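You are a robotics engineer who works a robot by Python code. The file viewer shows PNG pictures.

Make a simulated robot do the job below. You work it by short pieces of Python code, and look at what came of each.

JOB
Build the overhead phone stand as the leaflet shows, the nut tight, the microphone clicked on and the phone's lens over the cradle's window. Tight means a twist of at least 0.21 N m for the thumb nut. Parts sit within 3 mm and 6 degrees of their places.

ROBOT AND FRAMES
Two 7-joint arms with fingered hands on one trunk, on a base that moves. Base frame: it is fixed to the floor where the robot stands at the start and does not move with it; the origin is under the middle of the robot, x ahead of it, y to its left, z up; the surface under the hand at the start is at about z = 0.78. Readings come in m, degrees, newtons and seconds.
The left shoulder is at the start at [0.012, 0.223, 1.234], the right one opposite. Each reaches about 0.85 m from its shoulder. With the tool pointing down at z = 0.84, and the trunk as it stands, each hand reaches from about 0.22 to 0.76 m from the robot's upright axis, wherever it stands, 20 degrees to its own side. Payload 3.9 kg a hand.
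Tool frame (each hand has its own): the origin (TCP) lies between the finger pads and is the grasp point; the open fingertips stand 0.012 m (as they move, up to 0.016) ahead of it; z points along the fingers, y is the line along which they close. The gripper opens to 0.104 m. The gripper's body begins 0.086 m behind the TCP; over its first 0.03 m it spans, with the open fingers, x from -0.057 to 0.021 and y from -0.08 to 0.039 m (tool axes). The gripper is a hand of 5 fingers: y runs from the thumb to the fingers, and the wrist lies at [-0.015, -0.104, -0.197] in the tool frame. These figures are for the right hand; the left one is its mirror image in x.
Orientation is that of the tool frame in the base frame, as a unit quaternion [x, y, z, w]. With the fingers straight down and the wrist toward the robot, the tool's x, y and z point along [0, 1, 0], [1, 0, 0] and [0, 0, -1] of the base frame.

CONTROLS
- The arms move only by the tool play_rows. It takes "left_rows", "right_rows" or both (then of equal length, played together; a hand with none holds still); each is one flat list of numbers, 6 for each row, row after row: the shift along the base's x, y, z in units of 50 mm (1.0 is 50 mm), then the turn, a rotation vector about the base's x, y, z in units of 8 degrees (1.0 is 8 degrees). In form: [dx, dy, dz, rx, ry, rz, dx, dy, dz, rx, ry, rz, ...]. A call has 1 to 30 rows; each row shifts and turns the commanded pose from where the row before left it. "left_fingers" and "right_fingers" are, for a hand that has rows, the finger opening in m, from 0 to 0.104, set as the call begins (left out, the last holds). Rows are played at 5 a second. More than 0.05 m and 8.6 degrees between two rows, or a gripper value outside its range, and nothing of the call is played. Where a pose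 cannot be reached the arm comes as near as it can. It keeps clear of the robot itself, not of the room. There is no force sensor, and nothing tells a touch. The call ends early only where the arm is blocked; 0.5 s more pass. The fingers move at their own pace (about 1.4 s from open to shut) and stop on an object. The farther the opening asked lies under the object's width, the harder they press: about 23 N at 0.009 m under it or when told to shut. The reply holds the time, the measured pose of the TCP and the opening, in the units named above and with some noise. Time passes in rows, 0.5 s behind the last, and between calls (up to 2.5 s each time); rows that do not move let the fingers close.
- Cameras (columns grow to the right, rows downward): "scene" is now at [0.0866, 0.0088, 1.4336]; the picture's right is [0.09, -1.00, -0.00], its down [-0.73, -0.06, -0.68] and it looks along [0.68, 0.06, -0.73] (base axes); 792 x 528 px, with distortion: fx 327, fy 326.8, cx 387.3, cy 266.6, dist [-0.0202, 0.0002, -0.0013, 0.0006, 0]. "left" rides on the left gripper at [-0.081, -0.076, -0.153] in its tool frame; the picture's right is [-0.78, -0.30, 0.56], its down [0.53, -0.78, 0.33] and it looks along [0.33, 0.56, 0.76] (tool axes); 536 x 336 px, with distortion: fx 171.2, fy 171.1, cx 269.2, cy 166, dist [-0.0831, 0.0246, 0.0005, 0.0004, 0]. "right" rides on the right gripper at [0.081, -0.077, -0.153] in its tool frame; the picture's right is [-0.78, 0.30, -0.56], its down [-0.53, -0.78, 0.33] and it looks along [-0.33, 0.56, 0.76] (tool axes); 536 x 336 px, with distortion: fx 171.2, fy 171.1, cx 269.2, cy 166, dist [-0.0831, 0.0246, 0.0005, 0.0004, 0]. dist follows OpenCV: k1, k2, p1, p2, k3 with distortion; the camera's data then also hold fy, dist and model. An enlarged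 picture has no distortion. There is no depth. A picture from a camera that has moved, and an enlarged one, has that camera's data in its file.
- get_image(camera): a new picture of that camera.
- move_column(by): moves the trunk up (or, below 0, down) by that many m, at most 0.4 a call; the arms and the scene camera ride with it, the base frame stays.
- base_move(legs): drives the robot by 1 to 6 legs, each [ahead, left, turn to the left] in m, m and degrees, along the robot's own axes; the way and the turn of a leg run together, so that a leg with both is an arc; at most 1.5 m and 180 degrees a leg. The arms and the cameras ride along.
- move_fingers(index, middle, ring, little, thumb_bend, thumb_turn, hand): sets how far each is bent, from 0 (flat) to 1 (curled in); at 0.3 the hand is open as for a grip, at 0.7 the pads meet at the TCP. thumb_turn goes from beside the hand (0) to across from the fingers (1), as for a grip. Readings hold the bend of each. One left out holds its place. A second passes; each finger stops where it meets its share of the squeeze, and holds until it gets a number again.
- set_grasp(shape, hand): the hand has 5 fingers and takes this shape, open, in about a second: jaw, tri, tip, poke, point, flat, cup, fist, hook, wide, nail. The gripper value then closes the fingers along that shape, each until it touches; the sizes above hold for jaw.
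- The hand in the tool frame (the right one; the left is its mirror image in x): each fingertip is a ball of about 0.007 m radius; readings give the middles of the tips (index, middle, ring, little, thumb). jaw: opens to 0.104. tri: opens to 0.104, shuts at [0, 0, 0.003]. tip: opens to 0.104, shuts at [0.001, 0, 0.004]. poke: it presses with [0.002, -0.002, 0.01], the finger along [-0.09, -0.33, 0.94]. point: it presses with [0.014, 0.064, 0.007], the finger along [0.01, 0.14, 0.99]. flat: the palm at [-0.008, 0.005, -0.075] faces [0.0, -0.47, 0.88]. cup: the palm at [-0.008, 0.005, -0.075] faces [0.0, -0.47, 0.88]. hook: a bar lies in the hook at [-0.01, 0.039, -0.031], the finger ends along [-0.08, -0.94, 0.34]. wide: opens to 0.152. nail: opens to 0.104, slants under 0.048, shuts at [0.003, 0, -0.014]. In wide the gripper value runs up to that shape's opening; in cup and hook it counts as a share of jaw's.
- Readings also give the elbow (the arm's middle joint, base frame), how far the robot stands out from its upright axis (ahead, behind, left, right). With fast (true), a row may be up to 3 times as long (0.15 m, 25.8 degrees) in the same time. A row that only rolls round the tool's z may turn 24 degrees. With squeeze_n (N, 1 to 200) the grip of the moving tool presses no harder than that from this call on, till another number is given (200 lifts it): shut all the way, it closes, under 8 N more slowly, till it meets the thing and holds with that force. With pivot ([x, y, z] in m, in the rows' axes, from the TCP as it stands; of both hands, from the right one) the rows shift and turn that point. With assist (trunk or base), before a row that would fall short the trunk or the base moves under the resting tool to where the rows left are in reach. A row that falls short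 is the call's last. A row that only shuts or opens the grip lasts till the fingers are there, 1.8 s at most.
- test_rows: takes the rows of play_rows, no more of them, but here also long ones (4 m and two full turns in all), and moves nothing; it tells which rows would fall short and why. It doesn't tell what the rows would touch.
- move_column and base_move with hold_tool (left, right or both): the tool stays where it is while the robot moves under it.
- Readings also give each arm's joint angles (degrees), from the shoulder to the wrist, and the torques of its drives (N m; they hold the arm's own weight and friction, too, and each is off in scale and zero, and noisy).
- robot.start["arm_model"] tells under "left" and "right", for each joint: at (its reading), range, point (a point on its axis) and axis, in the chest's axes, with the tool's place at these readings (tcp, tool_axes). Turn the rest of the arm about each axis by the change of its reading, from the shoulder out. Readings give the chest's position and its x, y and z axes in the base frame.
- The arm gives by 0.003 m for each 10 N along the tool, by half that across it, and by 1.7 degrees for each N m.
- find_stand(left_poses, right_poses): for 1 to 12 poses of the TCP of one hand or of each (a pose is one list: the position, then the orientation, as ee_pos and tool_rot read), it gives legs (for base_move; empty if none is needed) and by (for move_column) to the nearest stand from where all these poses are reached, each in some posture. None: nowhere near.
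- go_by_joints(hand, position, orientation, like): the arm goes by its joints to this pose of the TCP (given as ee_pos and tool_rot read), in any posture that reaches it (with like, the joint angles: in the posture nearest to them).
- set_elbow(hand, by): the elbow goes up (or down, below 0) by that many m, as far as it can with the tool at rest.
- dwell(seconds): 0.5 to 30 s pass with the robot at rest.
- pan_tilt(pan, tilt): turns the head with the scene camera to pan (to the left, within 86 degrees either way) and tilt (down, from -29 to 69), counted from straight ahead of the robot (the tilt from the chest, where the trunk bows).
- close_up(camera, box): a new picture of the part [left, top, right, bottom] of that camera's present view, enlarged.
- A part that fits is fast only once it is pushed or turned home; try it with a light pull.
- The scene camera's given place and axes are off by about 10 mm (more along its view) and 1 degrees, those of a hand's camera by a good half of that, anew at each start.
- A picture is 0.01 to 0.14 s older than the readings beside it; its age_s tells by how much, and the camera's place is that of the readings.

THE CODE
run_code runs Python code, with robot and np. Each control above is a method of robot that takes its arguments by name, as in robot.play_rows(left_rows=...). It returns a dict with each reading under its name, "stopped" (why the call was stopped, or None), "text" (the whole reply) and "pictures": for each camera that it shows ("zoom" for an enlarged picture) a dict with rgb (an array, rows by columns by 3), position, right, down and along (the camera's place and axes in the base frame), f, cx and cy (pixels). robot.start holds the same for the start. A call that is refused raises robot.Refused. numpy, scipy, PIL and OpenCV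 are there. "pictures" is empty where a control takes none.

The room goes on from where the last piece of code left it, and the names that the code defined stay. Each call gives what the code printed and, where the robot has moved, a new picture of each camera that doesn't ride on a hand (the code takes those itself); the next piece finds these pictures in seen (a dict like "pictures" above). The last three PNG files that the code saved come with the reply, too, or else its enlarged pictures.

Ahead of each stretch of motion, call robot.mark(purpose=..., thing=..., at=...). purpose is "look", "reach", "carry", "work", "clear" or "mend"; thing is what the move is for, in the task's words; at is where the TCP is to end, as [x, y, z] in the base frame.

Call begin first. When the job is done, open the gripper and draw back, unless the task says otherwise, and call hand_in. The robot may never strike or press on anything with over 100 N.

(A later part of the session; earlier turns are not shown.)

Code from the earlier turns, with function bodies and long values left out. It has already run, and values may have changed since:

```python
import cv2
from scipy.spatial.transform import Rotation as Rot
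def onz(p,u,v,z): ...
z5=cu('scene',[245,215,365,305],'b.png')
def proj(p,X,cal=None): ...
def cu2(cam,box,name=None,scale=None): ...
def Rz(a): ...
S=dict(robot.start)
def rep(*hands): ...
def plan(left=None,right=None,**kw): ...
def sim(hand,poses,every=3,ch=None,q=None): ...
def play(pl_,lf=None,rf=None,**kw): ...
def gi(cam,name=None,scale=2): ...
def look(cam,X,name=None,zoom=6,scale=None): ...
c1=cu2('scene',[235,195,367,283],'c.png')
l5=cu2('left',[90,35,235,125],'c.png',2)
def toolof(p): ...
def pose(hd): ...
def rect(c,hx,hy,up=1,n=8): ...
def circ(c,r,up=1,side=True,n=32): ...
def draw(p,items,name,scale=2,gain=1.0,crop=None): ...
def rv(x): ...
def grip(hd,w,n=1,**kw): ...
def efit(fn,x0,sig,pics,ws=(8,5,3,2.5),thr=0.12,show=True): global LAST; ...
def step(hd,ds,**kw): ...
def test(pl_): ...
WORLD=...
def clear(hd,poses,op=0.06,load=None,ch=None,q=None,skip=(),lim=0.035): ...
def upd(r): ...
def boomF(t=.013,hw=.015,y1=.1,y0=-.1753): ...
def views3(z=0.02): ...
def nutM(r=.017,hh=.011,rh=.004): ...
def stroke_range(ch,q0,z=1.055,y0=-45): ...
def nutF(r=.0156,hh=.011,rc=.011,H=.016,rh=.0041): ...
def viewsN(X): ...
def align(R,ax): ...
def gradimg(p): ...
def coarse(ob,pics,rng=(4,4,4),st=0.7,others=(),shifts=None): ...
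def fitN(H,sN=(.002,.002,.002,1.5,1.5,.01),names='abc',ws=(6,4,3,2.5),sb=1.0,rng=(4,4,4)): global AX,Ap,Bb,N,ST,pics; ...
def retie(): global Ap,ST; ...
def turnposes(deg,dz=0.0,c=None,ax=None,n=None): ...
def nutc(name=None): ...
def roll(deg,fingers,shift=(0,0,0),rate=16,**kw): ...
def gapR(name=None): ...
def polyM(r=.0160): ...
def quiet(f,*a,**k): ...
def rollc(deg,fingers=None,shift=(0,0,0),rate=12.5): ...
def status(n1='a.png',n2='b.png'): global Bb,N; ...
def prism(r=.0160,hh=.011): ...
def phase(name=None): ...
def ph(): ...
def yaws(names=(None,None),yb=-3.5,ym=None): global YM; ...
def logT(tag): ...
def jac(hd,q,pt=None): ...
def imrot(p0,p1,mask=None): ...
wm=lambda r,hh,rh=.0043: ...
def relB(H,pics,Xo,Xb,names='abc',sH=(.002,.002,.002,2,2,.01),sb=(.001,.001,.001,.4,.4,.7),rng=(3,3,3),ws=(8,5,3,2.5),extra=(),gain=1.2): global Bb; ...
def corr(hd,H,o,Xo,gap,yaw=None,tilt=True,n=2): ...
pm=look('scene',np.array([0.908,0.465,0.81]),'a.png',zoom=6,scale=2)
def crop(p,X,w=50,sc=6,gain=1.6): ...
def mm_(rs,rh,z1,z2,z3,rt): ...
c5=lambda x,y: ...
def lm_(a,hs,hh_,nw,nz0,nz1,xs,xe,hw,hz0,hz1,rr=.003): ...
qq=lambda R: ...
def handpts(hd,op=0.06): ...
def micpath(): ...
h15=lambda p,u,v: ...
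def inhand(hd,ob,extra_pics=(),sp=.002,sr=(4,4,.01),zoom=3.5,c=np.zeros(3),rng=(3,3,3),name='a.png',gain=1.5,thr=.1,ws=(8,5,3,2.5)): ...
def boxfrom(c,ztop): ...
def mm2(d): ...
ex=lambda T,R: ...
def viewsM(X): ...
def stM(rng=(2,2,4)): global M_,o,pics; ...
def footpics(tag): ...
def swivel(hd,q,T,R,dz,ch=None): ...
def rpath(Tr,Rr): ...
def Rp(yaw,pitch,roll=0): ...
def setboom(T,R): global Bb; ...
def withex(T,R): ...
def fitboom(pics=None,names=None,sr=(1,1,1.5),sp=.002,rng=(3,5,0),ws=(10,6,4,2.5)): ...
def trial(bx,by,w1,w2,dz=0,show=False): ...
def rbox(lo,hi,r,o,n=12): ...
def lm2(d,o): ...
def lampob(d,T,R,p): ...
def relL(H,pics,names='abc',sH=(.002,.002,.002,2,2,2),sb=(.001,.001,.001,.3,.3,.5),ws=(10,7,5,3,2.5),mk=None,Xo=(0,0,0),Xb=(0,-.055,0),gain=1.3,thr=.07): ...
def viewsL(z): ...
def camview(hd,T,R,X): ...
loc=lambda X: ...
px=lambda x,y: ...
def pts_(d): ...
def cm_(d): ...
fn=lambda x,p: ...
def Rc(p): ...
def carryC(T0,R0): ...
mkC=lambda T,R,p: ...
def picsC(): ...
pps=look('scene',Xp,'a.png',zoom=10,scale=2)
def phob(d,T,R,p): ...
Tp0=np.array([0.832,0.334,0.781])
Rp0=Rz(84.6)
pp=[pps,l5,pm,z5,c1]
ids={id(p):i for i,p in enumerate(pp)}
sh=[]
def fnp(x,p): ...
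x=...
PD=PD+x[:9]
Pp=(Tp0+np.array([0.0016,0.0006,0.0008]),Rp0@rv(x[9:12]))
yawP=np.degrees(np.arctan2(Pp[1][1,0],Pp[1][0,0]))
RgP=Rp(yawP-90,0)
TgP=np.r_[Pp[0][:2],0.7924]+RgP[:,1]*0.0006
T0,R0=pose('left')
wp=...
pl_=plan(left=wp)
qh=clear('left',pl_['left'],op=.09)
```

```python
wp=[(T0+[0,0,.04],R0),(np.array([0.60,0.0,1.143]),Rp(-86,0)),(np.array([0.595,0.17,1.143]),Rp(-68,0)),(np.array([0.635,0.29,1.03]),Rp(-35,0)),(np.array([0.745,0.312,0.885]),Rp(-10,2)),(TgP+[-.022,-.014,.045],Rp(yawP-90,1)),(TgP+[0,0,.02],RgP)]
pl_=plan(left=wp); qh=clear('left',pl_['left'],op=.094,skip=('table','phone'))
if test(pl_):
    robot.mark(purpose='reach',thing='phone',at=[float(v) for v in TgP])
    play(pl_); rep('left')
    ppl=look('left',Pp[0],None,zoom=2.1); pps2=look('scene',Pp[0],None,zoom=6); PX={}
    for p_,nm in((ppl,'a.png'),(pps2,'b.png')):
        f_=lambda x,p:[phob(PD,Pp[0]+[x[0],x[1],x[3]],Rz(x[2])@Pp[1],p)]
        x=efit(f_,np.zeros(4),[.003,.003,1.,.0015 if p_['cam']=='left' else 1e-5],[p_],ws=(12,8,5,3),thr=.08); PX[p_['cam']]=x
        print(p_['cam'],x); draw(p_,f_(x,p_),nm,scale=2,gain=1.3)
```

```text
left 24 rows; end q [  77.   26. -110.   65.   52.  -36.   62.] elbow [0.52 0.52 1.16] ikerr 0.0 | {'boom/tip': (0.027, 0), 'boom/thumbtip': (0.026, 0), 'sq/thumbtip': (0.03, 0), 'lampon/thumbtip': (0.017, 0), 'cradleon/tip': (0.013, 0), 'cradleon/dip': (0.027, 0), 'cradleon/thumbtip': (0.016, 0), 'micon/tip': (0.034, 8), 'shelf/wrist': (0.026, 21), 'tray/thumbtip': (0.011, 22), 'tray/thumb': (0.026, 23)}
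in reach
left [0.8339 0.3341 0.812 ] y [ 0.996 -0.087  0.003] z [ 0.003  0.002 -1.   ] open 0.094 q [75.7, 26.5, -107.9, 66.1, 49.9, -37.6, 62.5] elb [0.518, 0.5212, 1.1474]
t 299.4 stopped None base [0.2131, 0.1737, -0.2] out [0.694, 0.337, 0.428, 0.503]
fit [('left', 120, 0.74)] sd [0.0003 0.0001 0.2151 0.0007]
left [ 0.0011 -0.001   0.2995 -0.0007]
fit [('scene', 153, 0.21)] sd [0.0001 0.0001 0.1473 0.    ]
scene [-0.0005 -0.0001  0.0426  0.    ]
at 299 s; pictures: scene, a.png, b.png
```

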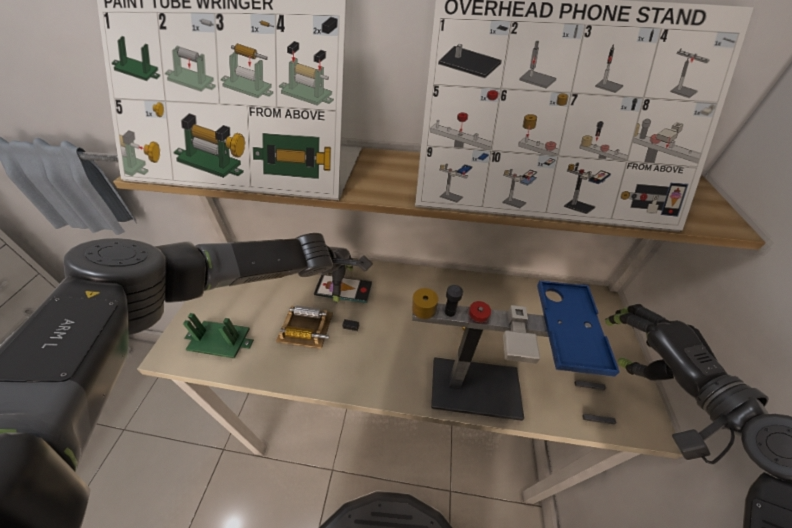

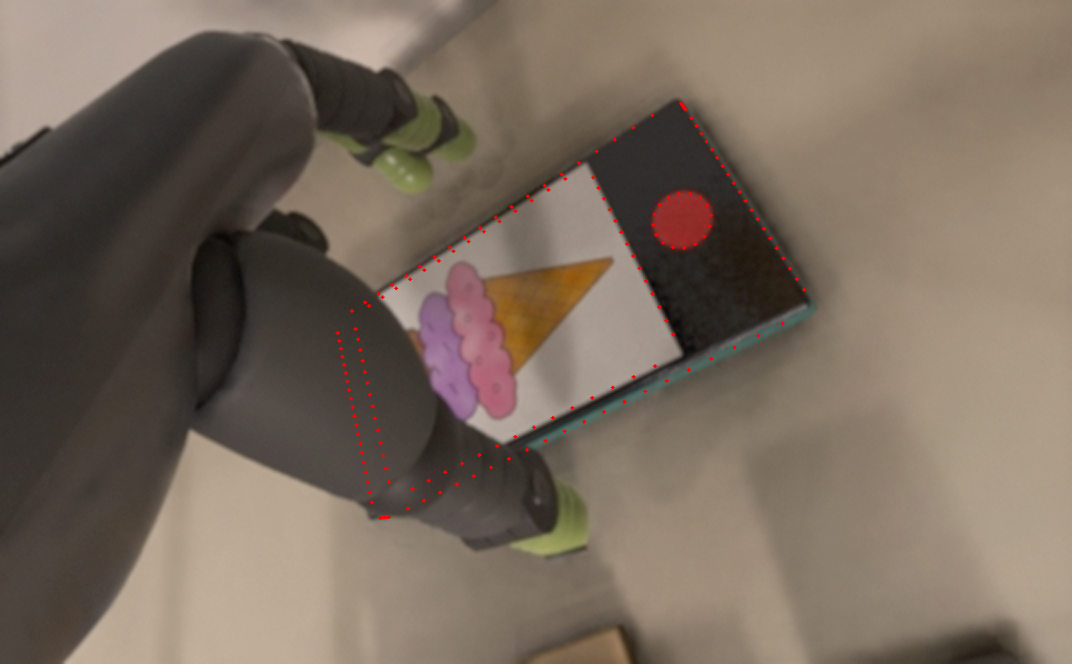

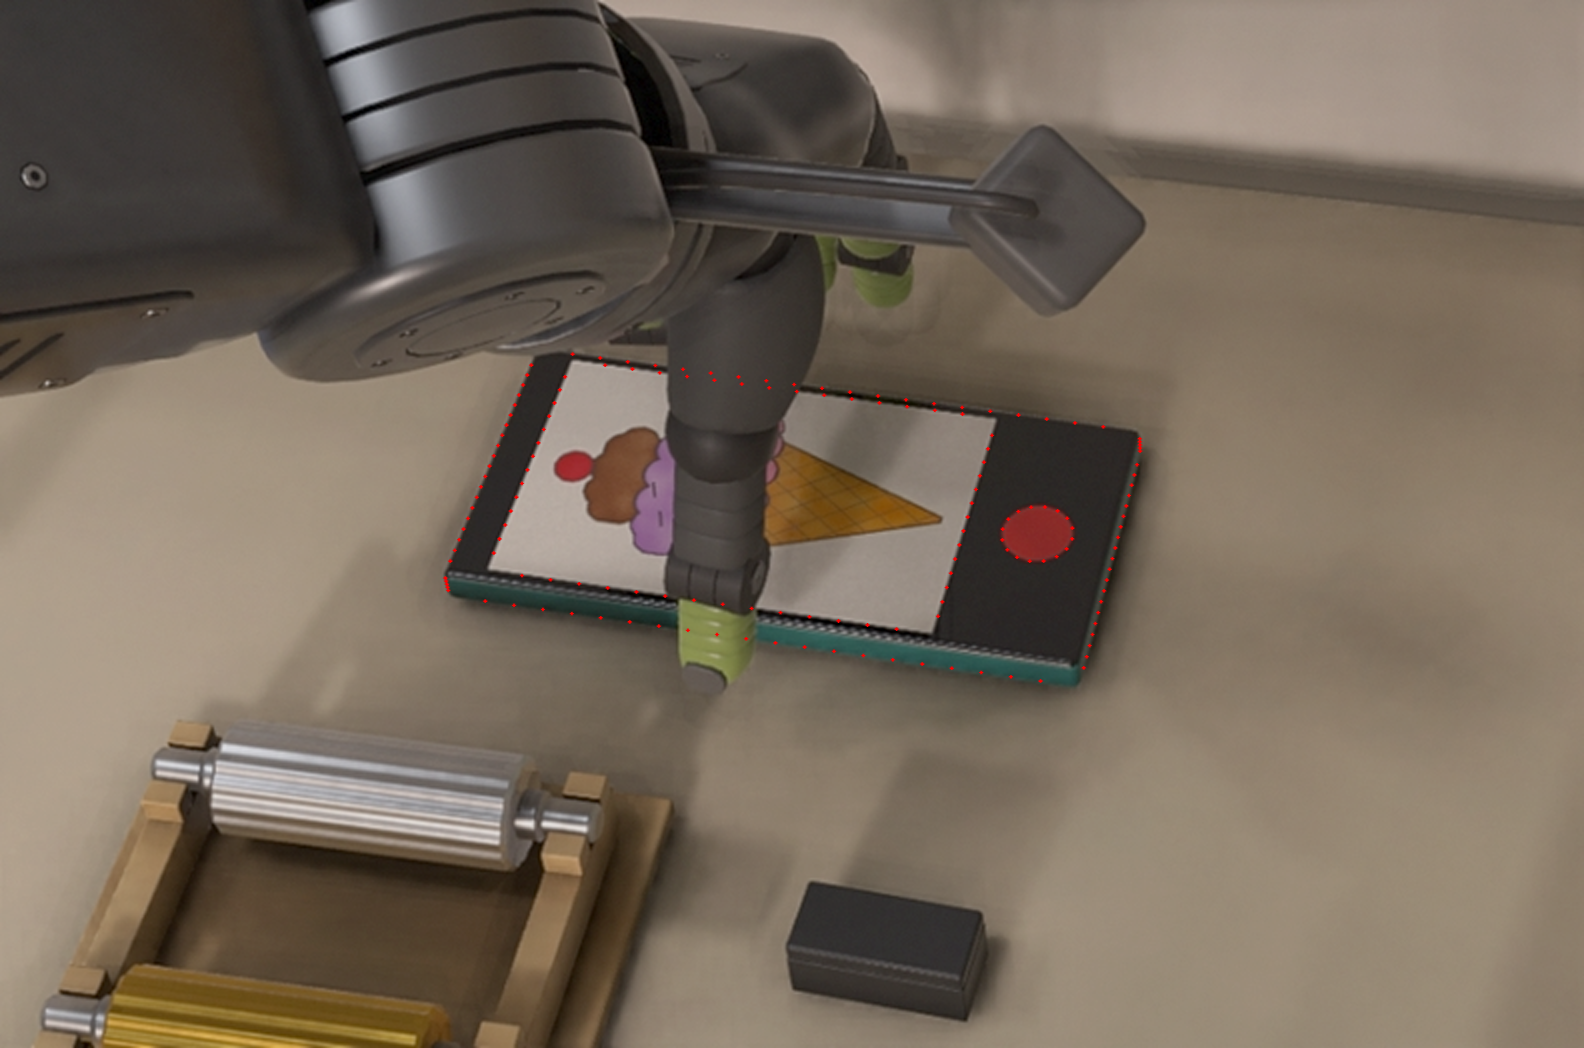

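```python
step('left',[(0.7,-0.6,-11),(0,0,-6.3),(0,0,-2.4)],left_fingers=0.082); rep('left'); tq0=S['left_joint torques']
grip('left',0.056); rep('left'); print(S['left_fingertips'],tq0,S['left_joint torques'])
def inhandP(H,zs=6,name='a.png',sp=.002,sr=(2,2,2),ws=(10,7,5,3,2.5)):
    p=look('left',H[1],None,zoom=2.0); ps_=look('scene',H[1],None,zoom=zs); pics=[p,ps_]
    ob=coarse(phob(PD,H[1],H[2],p),[p],(3,3,3))
    fn=lambda x,q:[phob(PD,ob[1]+x[:3]+(x[6:9] if q is ps_ else 0),rv(x[3:6])@H[2],q)]
    x=efit(fn,np.zeros(9),np.r_[[sp]*3,sr,[.0015]*3],pics,ws=ws,thr=.08,show=False); print(LAST,(x[:3]*1000).round(1),x[3:6].round(2),(x[6:]*1000).round(1))
    for q,nm in zip(pics,[name,'b.png']): draw(q,fn(x,q),nm,gain=1.4,scale=2)
    o_=fn(x,p)[0]; Th,Rh=toolof(p); io_=(Rh.T@(o_[1]-Th),Rh.T@o_[2]); print('origin in tool',(io_[0]*1000).round(1),'up',o_[2][:,2],'up in tool',io_[1][:,2],'x in tool',io_[1][:,0]); return o_,io_
Hp_,ioP=inhandP((None,Pp[0]+[0.0005,-0.001,0],Pp[1]))
```

```text
left [0.8342 0.3344 0.7936] y [ 0.996 -0.086  0.002] z [ 0.003  0.001 -1.   ] open 0.0834 q [73.9, 24.8, -108.9, 62.5, 49.5, -35.0, 62.8] elb [0.5168, 0.5152, 1.1403]
t 300.5 stopped None base [0.2131, 0.1737, -0.2] out [0.693, 0.336, 0.42, 0.503]
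left [0.8343 0.3349 0.7934] y [ 0.996 -0.085  0.003] z [ 0.003  0.001 -1.   ] open 0.0622 q [73.8, 24.9, -108.9, 62.5, 49.5, -35.0, 62.9] elb [0.5168, 0.5152, 1.1403]
t 301.8 stopped None base [0.2131, 0.1737, -0.2] out [0.689, 0.336, 0.42, 0.503]
[[-0.0094, 0.0382, 0.0045], [0.0088, 0.0378, 0.0041], [0.0256, -0.0072, -0.0596], [0.0361, -0.0074, -0.0659], [0.0005, -0.04, 0.0031]] [18.2, 0.2, 5.62, -0.43, -0.4, 0.41, -0.09] [18.07, -0.1, 6.24, -0.87, -0.27, 0.46, -0.17]
coarse [-2.3  0.5  2.6]
[('left', 117, 0.5), ('scene', 150, 0.21)] [ 0.9 -0.3 -0.6] [-0.15 -0.25  0.11] [-0.5  0.5 -1.1]
origin in tool [-1.2 -1.5  9.6] up [-0.0054 -0.0099  0.9999] up in tool [-0.0086 -0.002  -1.    ] x in tool [ 1.      0.0024 -0.0086]
at 302 s; pictures: scene, a.png, b.png
```

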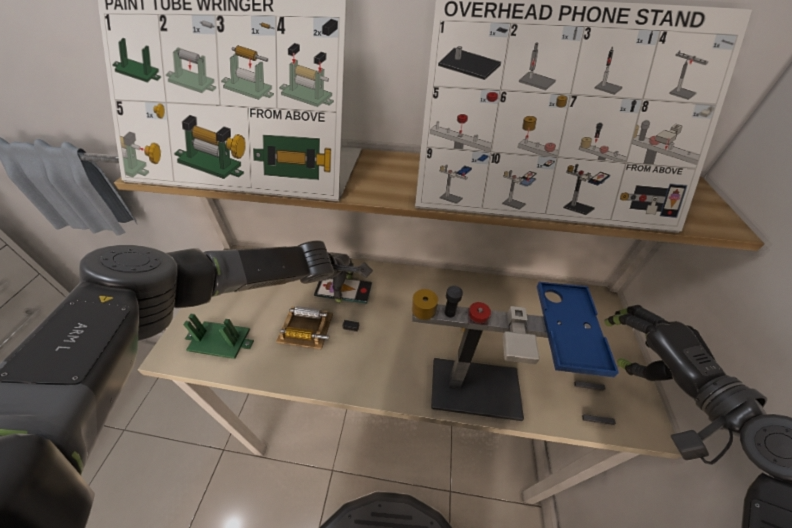

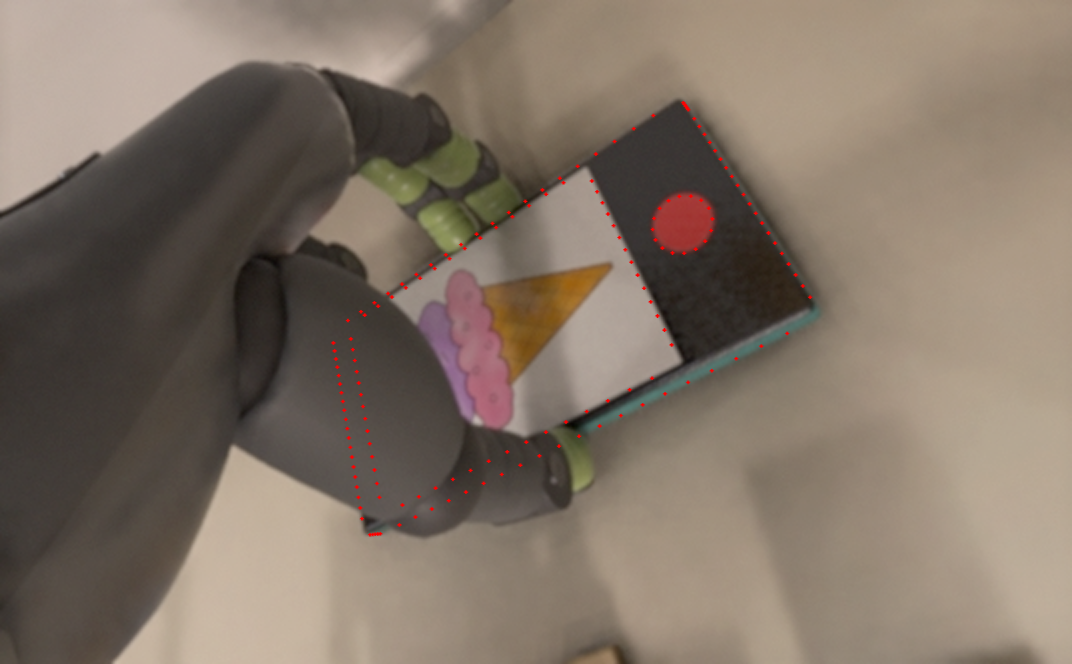

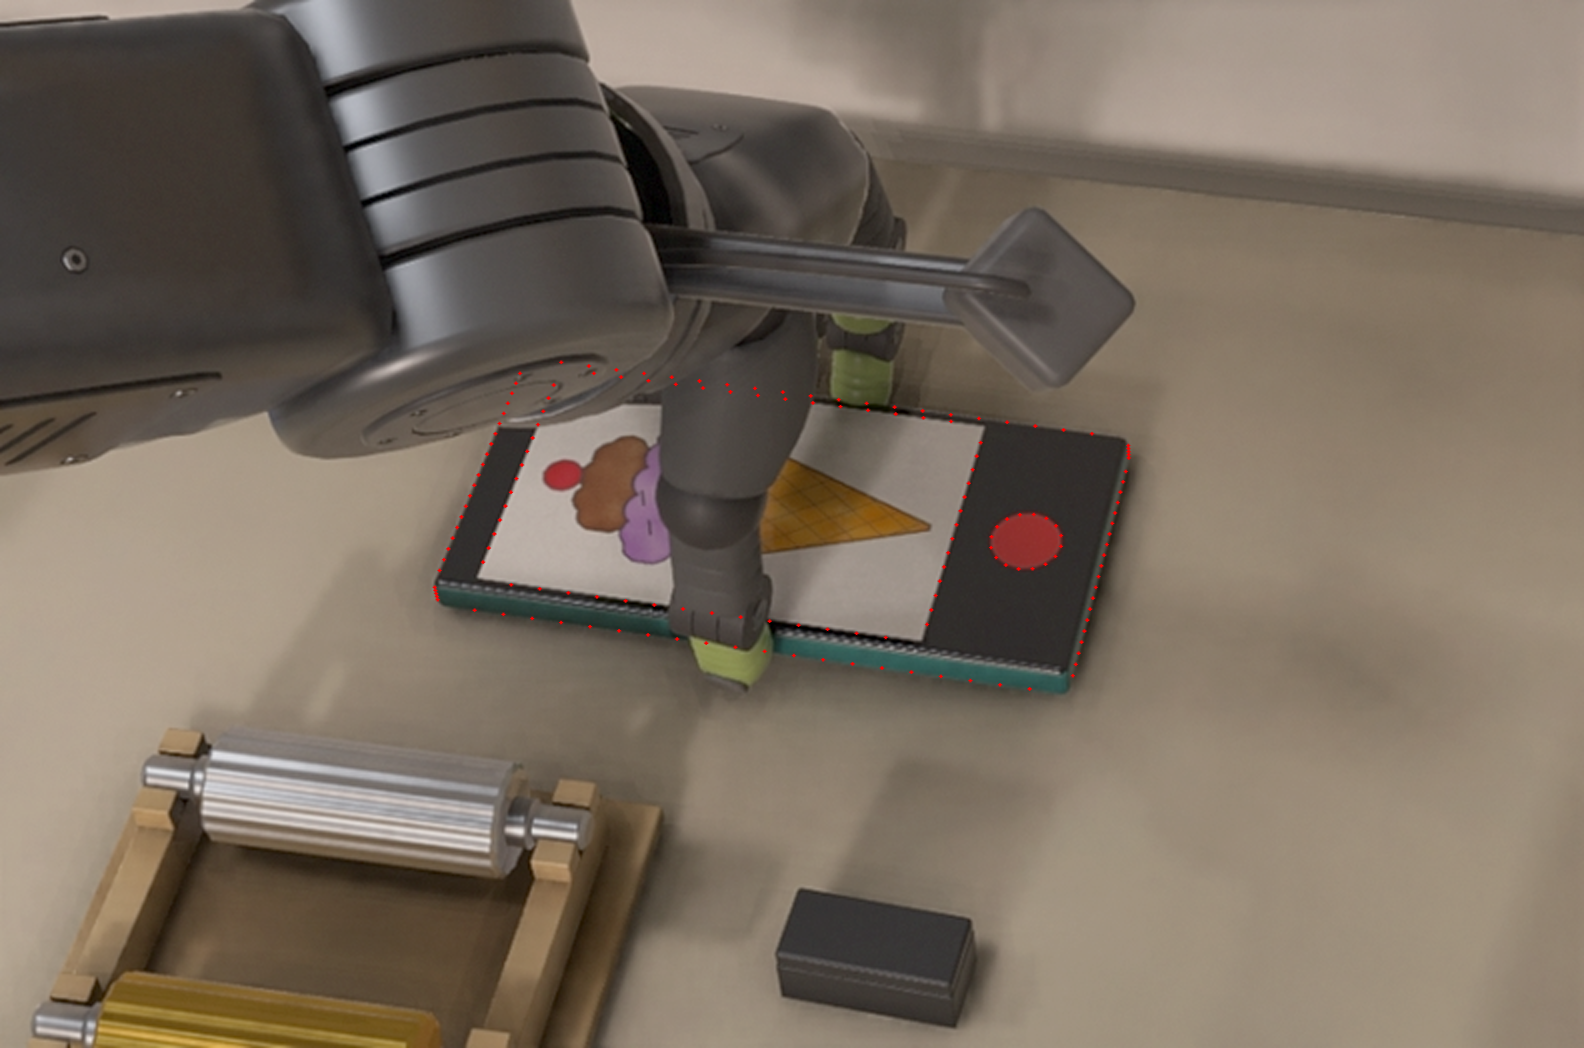

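```python
robot.mark(purpose='carry',thing='phone',at=[0.579,-0.078,1.057])
step('left',[(0,0,4),(0,0,7)]); rep('left'); print(S['left_fingertips'],S['left_joint torques'])
Th,Rh=pose('left'); Hp_,ioP=inhandP((None,Th+Rh@ioP[0],Rh@ioP[1])); print(Hp_[1])
```

```text
left [0.8343 0.3355 0.8028] y [ 0.996 -0.085  0.004] z [ 0.004  0.002 -1.   ] open 0.0622 q [74.8, 25.6, -108.5, 64.0, 50.0, -36.1, 62.4] elb [0.5184, 0.5221, 1.144]
t 302.7 stopped None base [0.2131, 0.1737, -0.2] out [0.689, 0.336, 0.424, 0.503]
[[-0.0094, 0.0382, 0.0045], [0.0088, 0.0378, 0.0041], [0.0255, -0.0048, -0.0652], [0.0364, -0.0053, -0.0697], [0.0007, -0.0415, 0.0029]] [19.49, 0.42, 6.75, -0.35, -0.38, 0.47, -0.09]
coarse [-0.2  0.5 -1.6]
[('left', 118, 0.65), ('scene', 151, 0.32)] [ 0.4 -0.3  0.6] [-0.38 -0.11 -0.08] [-0.6  0.2 -0.3]
origin in tool [-1.1 -1.3 10.7] up [-0.0083 -0.0034  1.    ] up in tool [-0.0021 -0.0045 -1.    ] x in tool [ 1.      0.0038 -0.0021]
[0.8329 0.3346 0.7921]
at 303 s; pictures: scene, a.png, b.png
```

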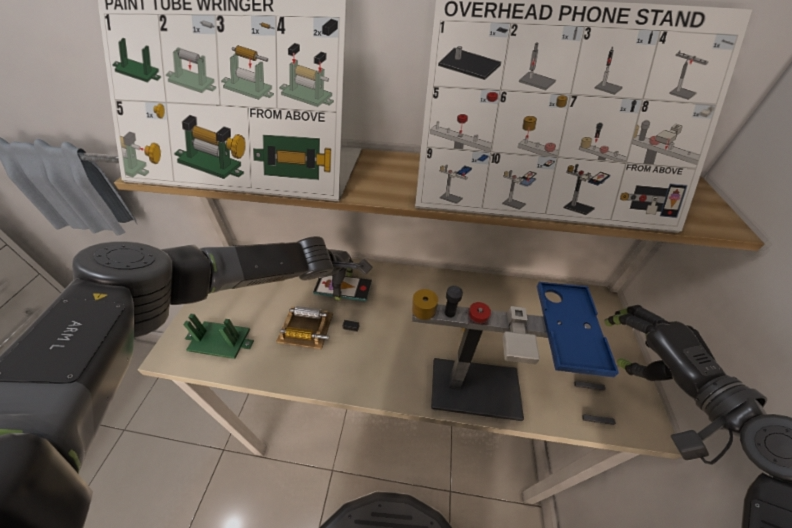

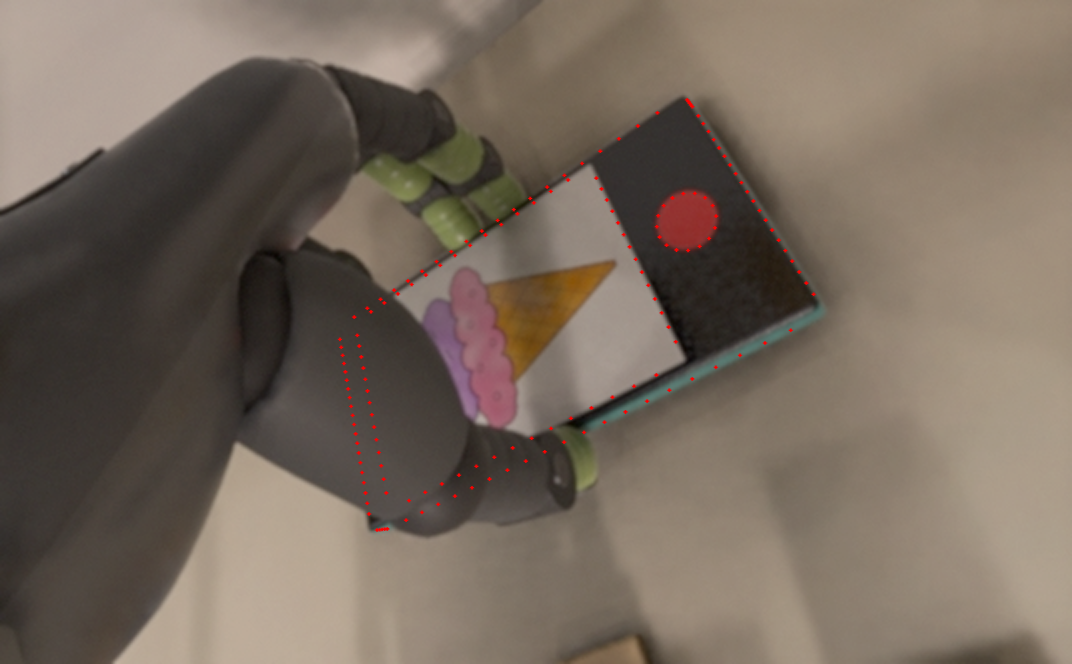

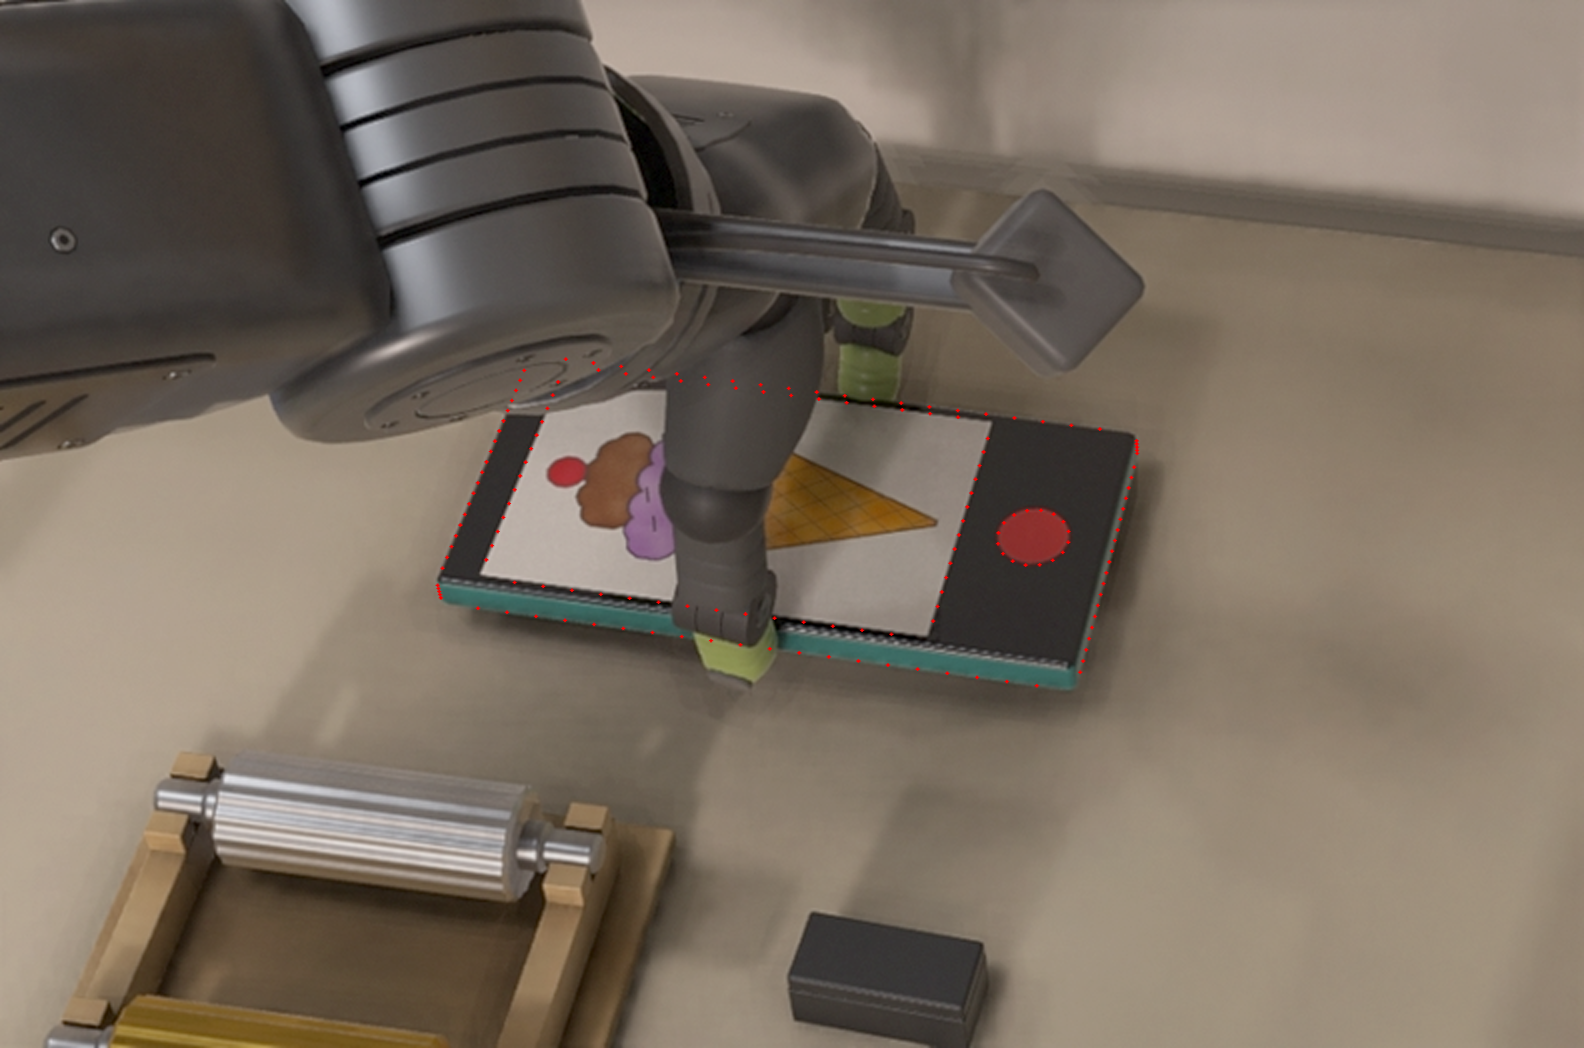

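```python
pf=gi('left'); u,v=proj(pf,Hp_[1]+Hp_[2]@np.array([-.012,0,.008])); boxP=[int(u-45),int(v-28),int(u+45),int(v+28)]
def snapP(name=None): return cu2('left',boxP,name,2)
def shiftP(a,b):
    g=lambda p:cv2.GaussianBlur((p['rgb'][...,0].astype(np.float32)-p['rgb'][...,2])/(p['rgb'].astype(np.float32).sum(2)+30),(0,0),1.5)
    m=np.zeros(a['rgb'].shape[:2],np.uint8); m[100:300,130:470]=255
    cc,W_=cv2.findTransformECC(g(a),g(b),np.eye(2,3,dtype=np.float32),cv2.MOTION_TRANSLATION,(3,100,1e-6),m,3); return round(cc,3),W_[:,2].round(2)
sA=snapP('a.png'); sA2=snapP(); print('noise',shiftP(sA,sA2))
upd(robot.dwell(seconds=2.0)); sB=snapP('b.png'); print(S['time_s'],shiftP(sA,sB),S['left_opening'])
X=Hp_[1]+Hp_[2]@np.array([-.012,0,.008]); print('px per mm down',proj(sA,X-[0,0,.001])-proj(sA,X))
```

```text
noise (1.0, array([0.  , 0.01], dtype=float32))
304.7 (0.998, array([1.14, 0.99], dtype=float32)) 0.0638
px per mm down [2.8111 1.1751]
at 305 s; pictures: scene, a.png, b.png
```

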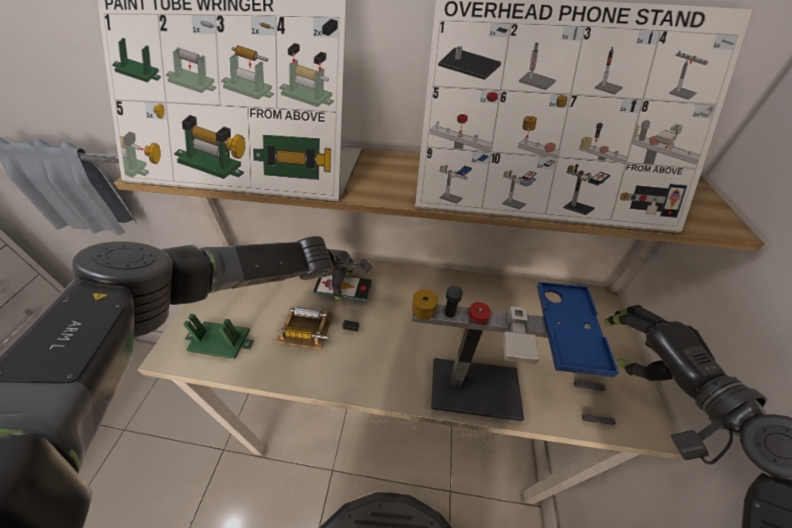

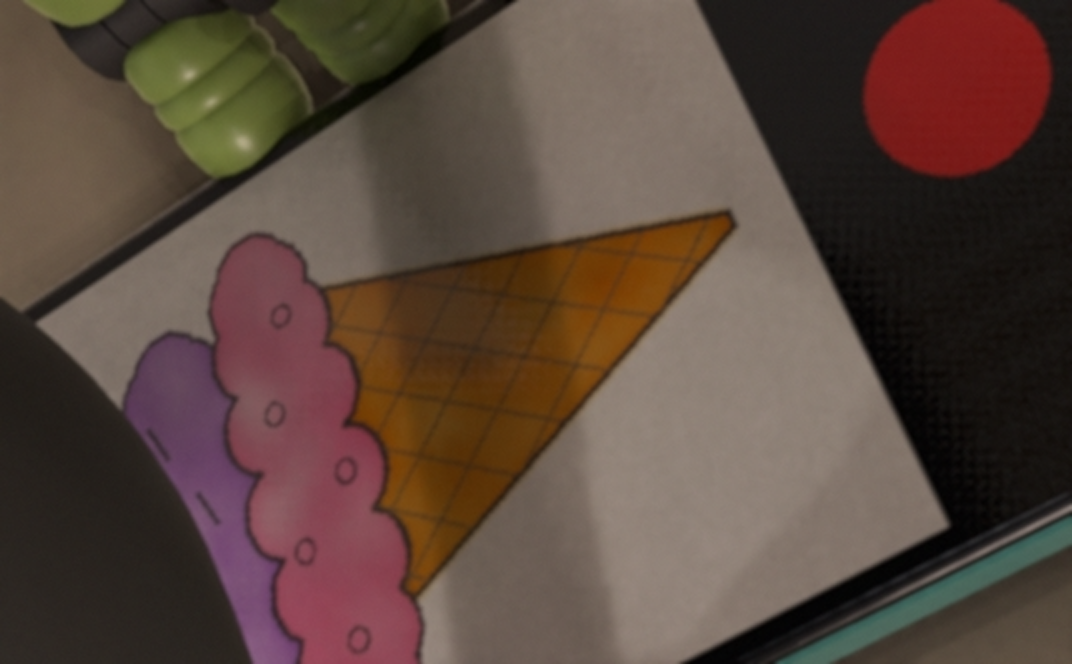

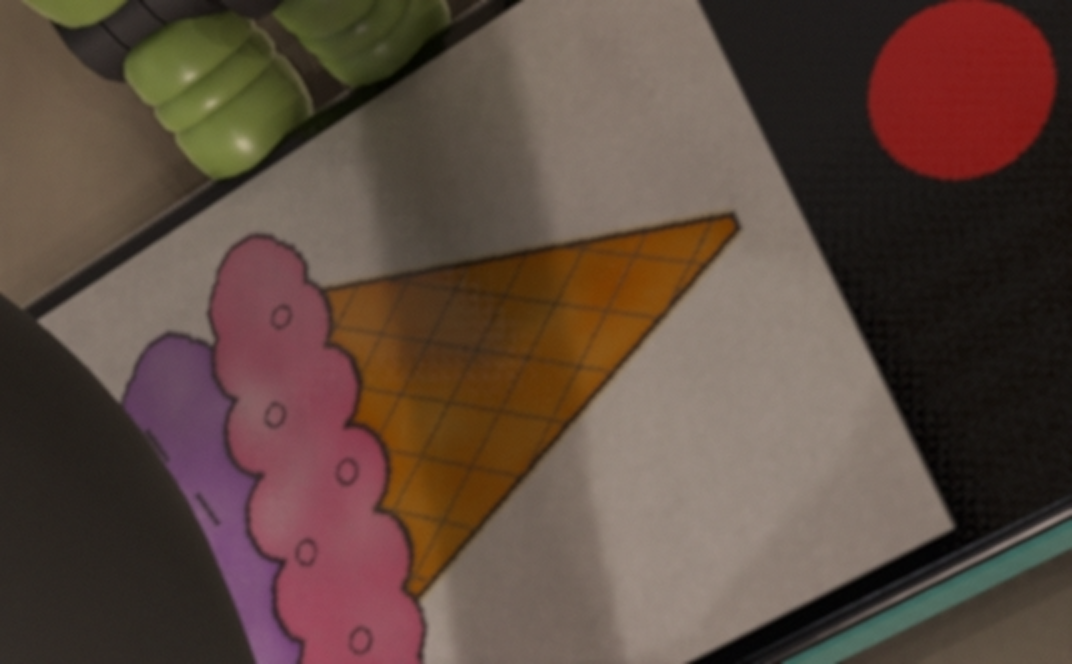

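```python
from scipy.ndimage import map_coordinates
from scipy.optimize import least_squares
def rigidP(a,b,io_,x0=None):
    Th,Rh=toolof(a); g=lambda p:[cv2.GaussianBlur(c,(0,0),1.2) for c in np.moveaxis(p['rgb'].astype(np.float32)/(p['rgb'].astype(np.float32).sum(2,keepdims=True)+40),2,0)]
    ga,gb=g(a),g(b); P_=np.array([[u_,v_,PD[2]] for u_ in np.arange(-.066,.02,.0004) for v_ in np.arange(-.028,.028,.0004)])
    W_=lambda x:(((P_@rv(x[3:]).T+x[:3]/1000)@io_[1].T+io_[0])@Rh.T+Th)
    uv=proj(a,W_(np.zeros(6))); H_,Wd=a['rgb'].shape[:2]; ok=(uv[:,0]>75)&(uv[:,0]<Wd-8)&(uv[:,1]>6)&(uv[:,1]<H_-8)&~((uv[:,0]<135)&(uv[:,1]>230))
    gm=sum(np.hypot(*np.gradient(c)) for c in ga); ok&=map_coordinates(gm,uv.T[::-1],order=1)>0.008; P_=P_[ok]; uv=uv[ok]
    ref=np.concatenate([map_coordinates(c,uv.T[::-1],order=1) for c in ga])
    def res(x): w=proj(a,W_(x)); return np.concatenate([map_coordinates(c,w.T[::-1],order=1,mode='nearest') for c in gb])-ref
    s_=least_squares(res,np.zeros(6) if x0 is None else x0,diff_step=None,x_scale=1,loss='soft_l1',f_scale=.01,jac=lambda x:np.array([(res(x+.02*e)-res(x-.02*e))/.04 for e in np.eye(6)]).T)
    return s_.x.round(3),len(uv)
print(rigidP(sA,sA2,ioP)); print(rigidP(sA,sB,ioP)); print(S['left_fingertips'])
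```

```text
(array([ 0.005, -0.01 , -0.017, -0.006, -0.021,  0.004]), 5531)
(array([ 0.098,  0.026, -0.264, -0.311, -0.914,  0.1  ]), 5531)
[[-0.0086, 0.037, 0.0037], [0.0088, 0.0378, 0.0041], [0.0246, -0.0037, -0.066], [0.0364, -0.0053, -0.0697], [0.0007, -0.0415, 0.0029]]
at 305 s; pictures: none, as the robot has not moved
```

```python
robot.mark(purpose='mend',thing='phone',at=[0.8343,0.3349,0.791])
step('left',[(0,-.3,-6.5),(0,-.3,-3.3)]); rep('left'); print(S['left_joint torques'])
grip('left',0.076); rep('left'); print(S['left_joint torques'],S['left_fingertips'])
step('left',[(0,0,-1.8,0,-0.8,0)]); rep('left'); print(S['left_joint torques'],S['left_fingertips'])
def tipsW():
    Th,Rh=pose('left'); return (np.array(S['left_fingertips'])[[0,1,4]]@Rh.T+Th)
print(tipsW()); look('scene',Pp[0]+[-.03,0,0],'a.png',zoom=12,scale=1);
```

```text
left [0.8367 0.3339 0.7919] y [ 0.996 -0.086  0.002] z [ 0.002  0.001 -1.   ] open 0.0638 q [73.6, 24.7, -108.4, 62.2, 49.6, -35.2, 62.3] elb [0.5207, 0.5145, 1.1432]
t 305.3 stopped None base [0.2131, 0.1737, -0.2] out [0.689, 0.336, 0.419, 0.503]
[18.7, 0.64, 6.89, -0.1, -0.41, 0.5, -0.08]
left [0.8346 0.3343 0.7937] y [ 0.996 -0.085  0.004] z [ 0.004  0.001 -1.   ] open 0.0775 q [73.6, 24.9, -108.4, 62.4, 49.4, -35.3, 62.5] elb [0.5182, 0.5164, 1.1396]
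t 306.8 stopped None base [0.2131, 0.1737, -0.2] out [0.692, 0.336, 0.42, 0.503]
[18.24, -0.33, 6.17, -0.8, -0.4, 0.48, -0.08] [[-0.0089, 0.0453, 0.0036], [0.0083, 0.0449, 0.0046], [0.024, -0.0059, -0.0583], [0.0371, -0.0078, -0.0645], [0.0006, -0.0466, 0.0025]]
left [0.8339 0.3344 0.7917] y [ 0.996 -0.086  0.011] z [ 0.011  0.003 -1.   ] open 0.0776 q [73.3, 25.1, -108.2, 62.8, 47.8, -35.2, 63.8] elb [0.5169, 0.5153, 1.1394]
t 307.4 stopped None base [0.2131, 0.1737, -0.2] out [0.691, 0.336, 0.42, 0.503]
[17.01, 0.91, 5.56, -0.93, -0.23, 0.27, -0.09] [[-0.0089, 0.0453, 0.0036], [0.0083, 0.0449, 0.0046], [0.0248, -0.0059, -0.0549], [0.0369, -0.0077, -0.0616], [0.0006, -0.0466, 0.0025]]
[[0.8783 0.3216 0.7886]
 [0.8794 0.3388 0.7877]
 [0.7876 0.339  0.7887]]
at 307 s; pictures: scene, a.png
```

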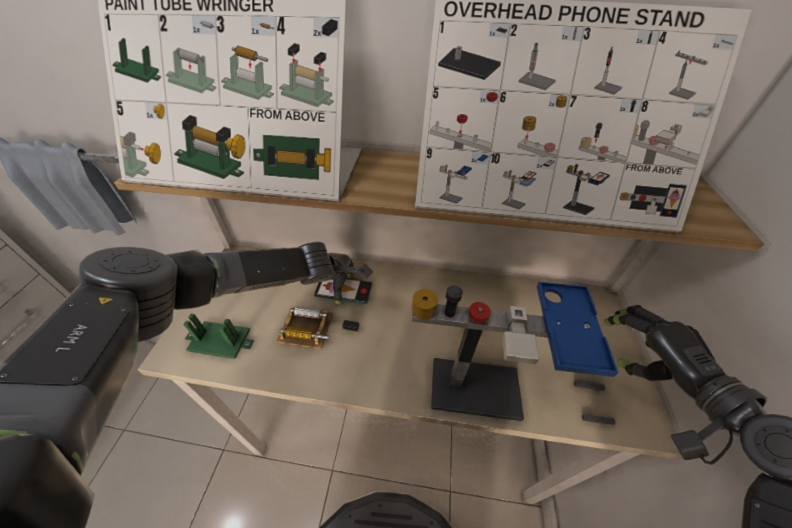

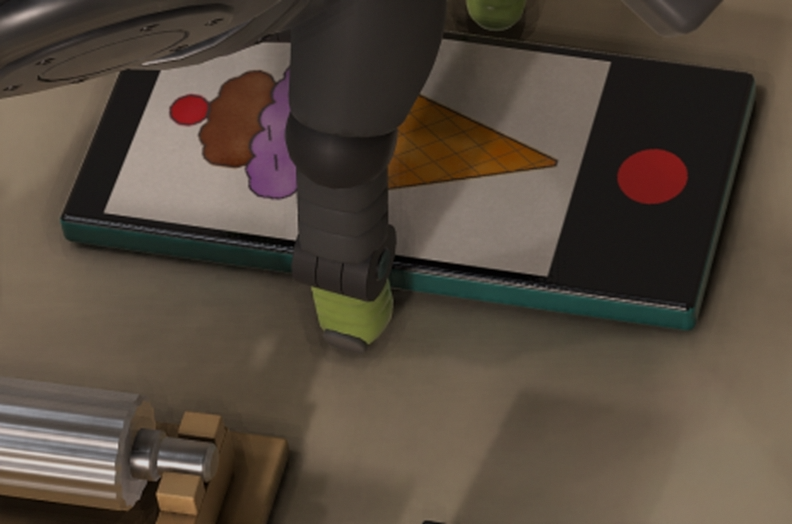

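```python
step('left',[(0,0,-1.5,0,-0.4,0)]); rep('left'); print(S['left_joint torques'],tipsW().round(4).tolist())
grip('left',0.056); rep('left'); print(S['left_joint torques'],tipsW().round(4).tolist(),S['left_fingertips'])
Hp_,ioP=inhandP((None,Pp[0]+[-0.0005,-0.0005,0.001],Pp[1])); print(Hp_[1])
```

```text
left [0.8339 0.3342 0.7932] y [ 0.996 -0.084  0.017] z [ 0.018  0.003 -1.   ] open 0.0774 q [73.2, 25.2, -108.1, 63.0, 46.9, -35.2, 64.3] elb [0.5169, 0.5153, 1.1394]
t 307.9 stopped None base [0.2131, 0.1737, -0.2] out [0.691, 0.336, 0.421, 0.503]
[17.07, 0.47, 4.89, -0.79, -0.2, 0.12, -0.18] [[0.8783, 0.3216, 0.7903], [0.8794, 0.3387, 0.7894], [0.7873, 0.3371, 0.7896]]
left [0.8344 0.335  0.7932] y [ 0.996 -0.085  0.014] z [ 0.015  0.004 -1.   ] open 0.0621 q [73.3, 25.2, -108.2, 63.0, 47.6, -35.3, 63.9] elb [0.5169, 0.5153, 1.1394]
t 309.2 stopped None base [0.2131, 0.1737, -0.2] out [0.688, 0.336, 0.421, 0.502]
[15.84, 0.33, 5.01, -1.14, -0.5, 0.3, -0.08] [[0.8716, 0.3239, 0.7898], [0.8739, 0.3405, 0.79], [0.7945, 0.3391, 0.789]] [[-0.0079, 0.038, 0.0039], [0.0088, 0.0389, 0.0038], [0.025, -0.0073, -0.0621], [0.0364, -0.007, -0.068], [0.0006, -0.0401, 0.0036]]
coarse [-0.2 -0.2 -0.2]
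[('left', 121, 0.58), ('scene', 150, 0.26)] [ 0.4 -0.3  0.3] [ 0.05 -0.45  0.16] [-1.1  0.5 -0.9]
origin in tool [-1.6 -1.1 10.3] up [-0.0088 -0.0134  0.9999] up in tool [-0.0085  0.0069 -0.9999] x in tool [ 1.      0.0014 -0.0085]
[0.8333 0.3336 0.7829]
at 309 s; pictures: scene, a.png, b.png
```

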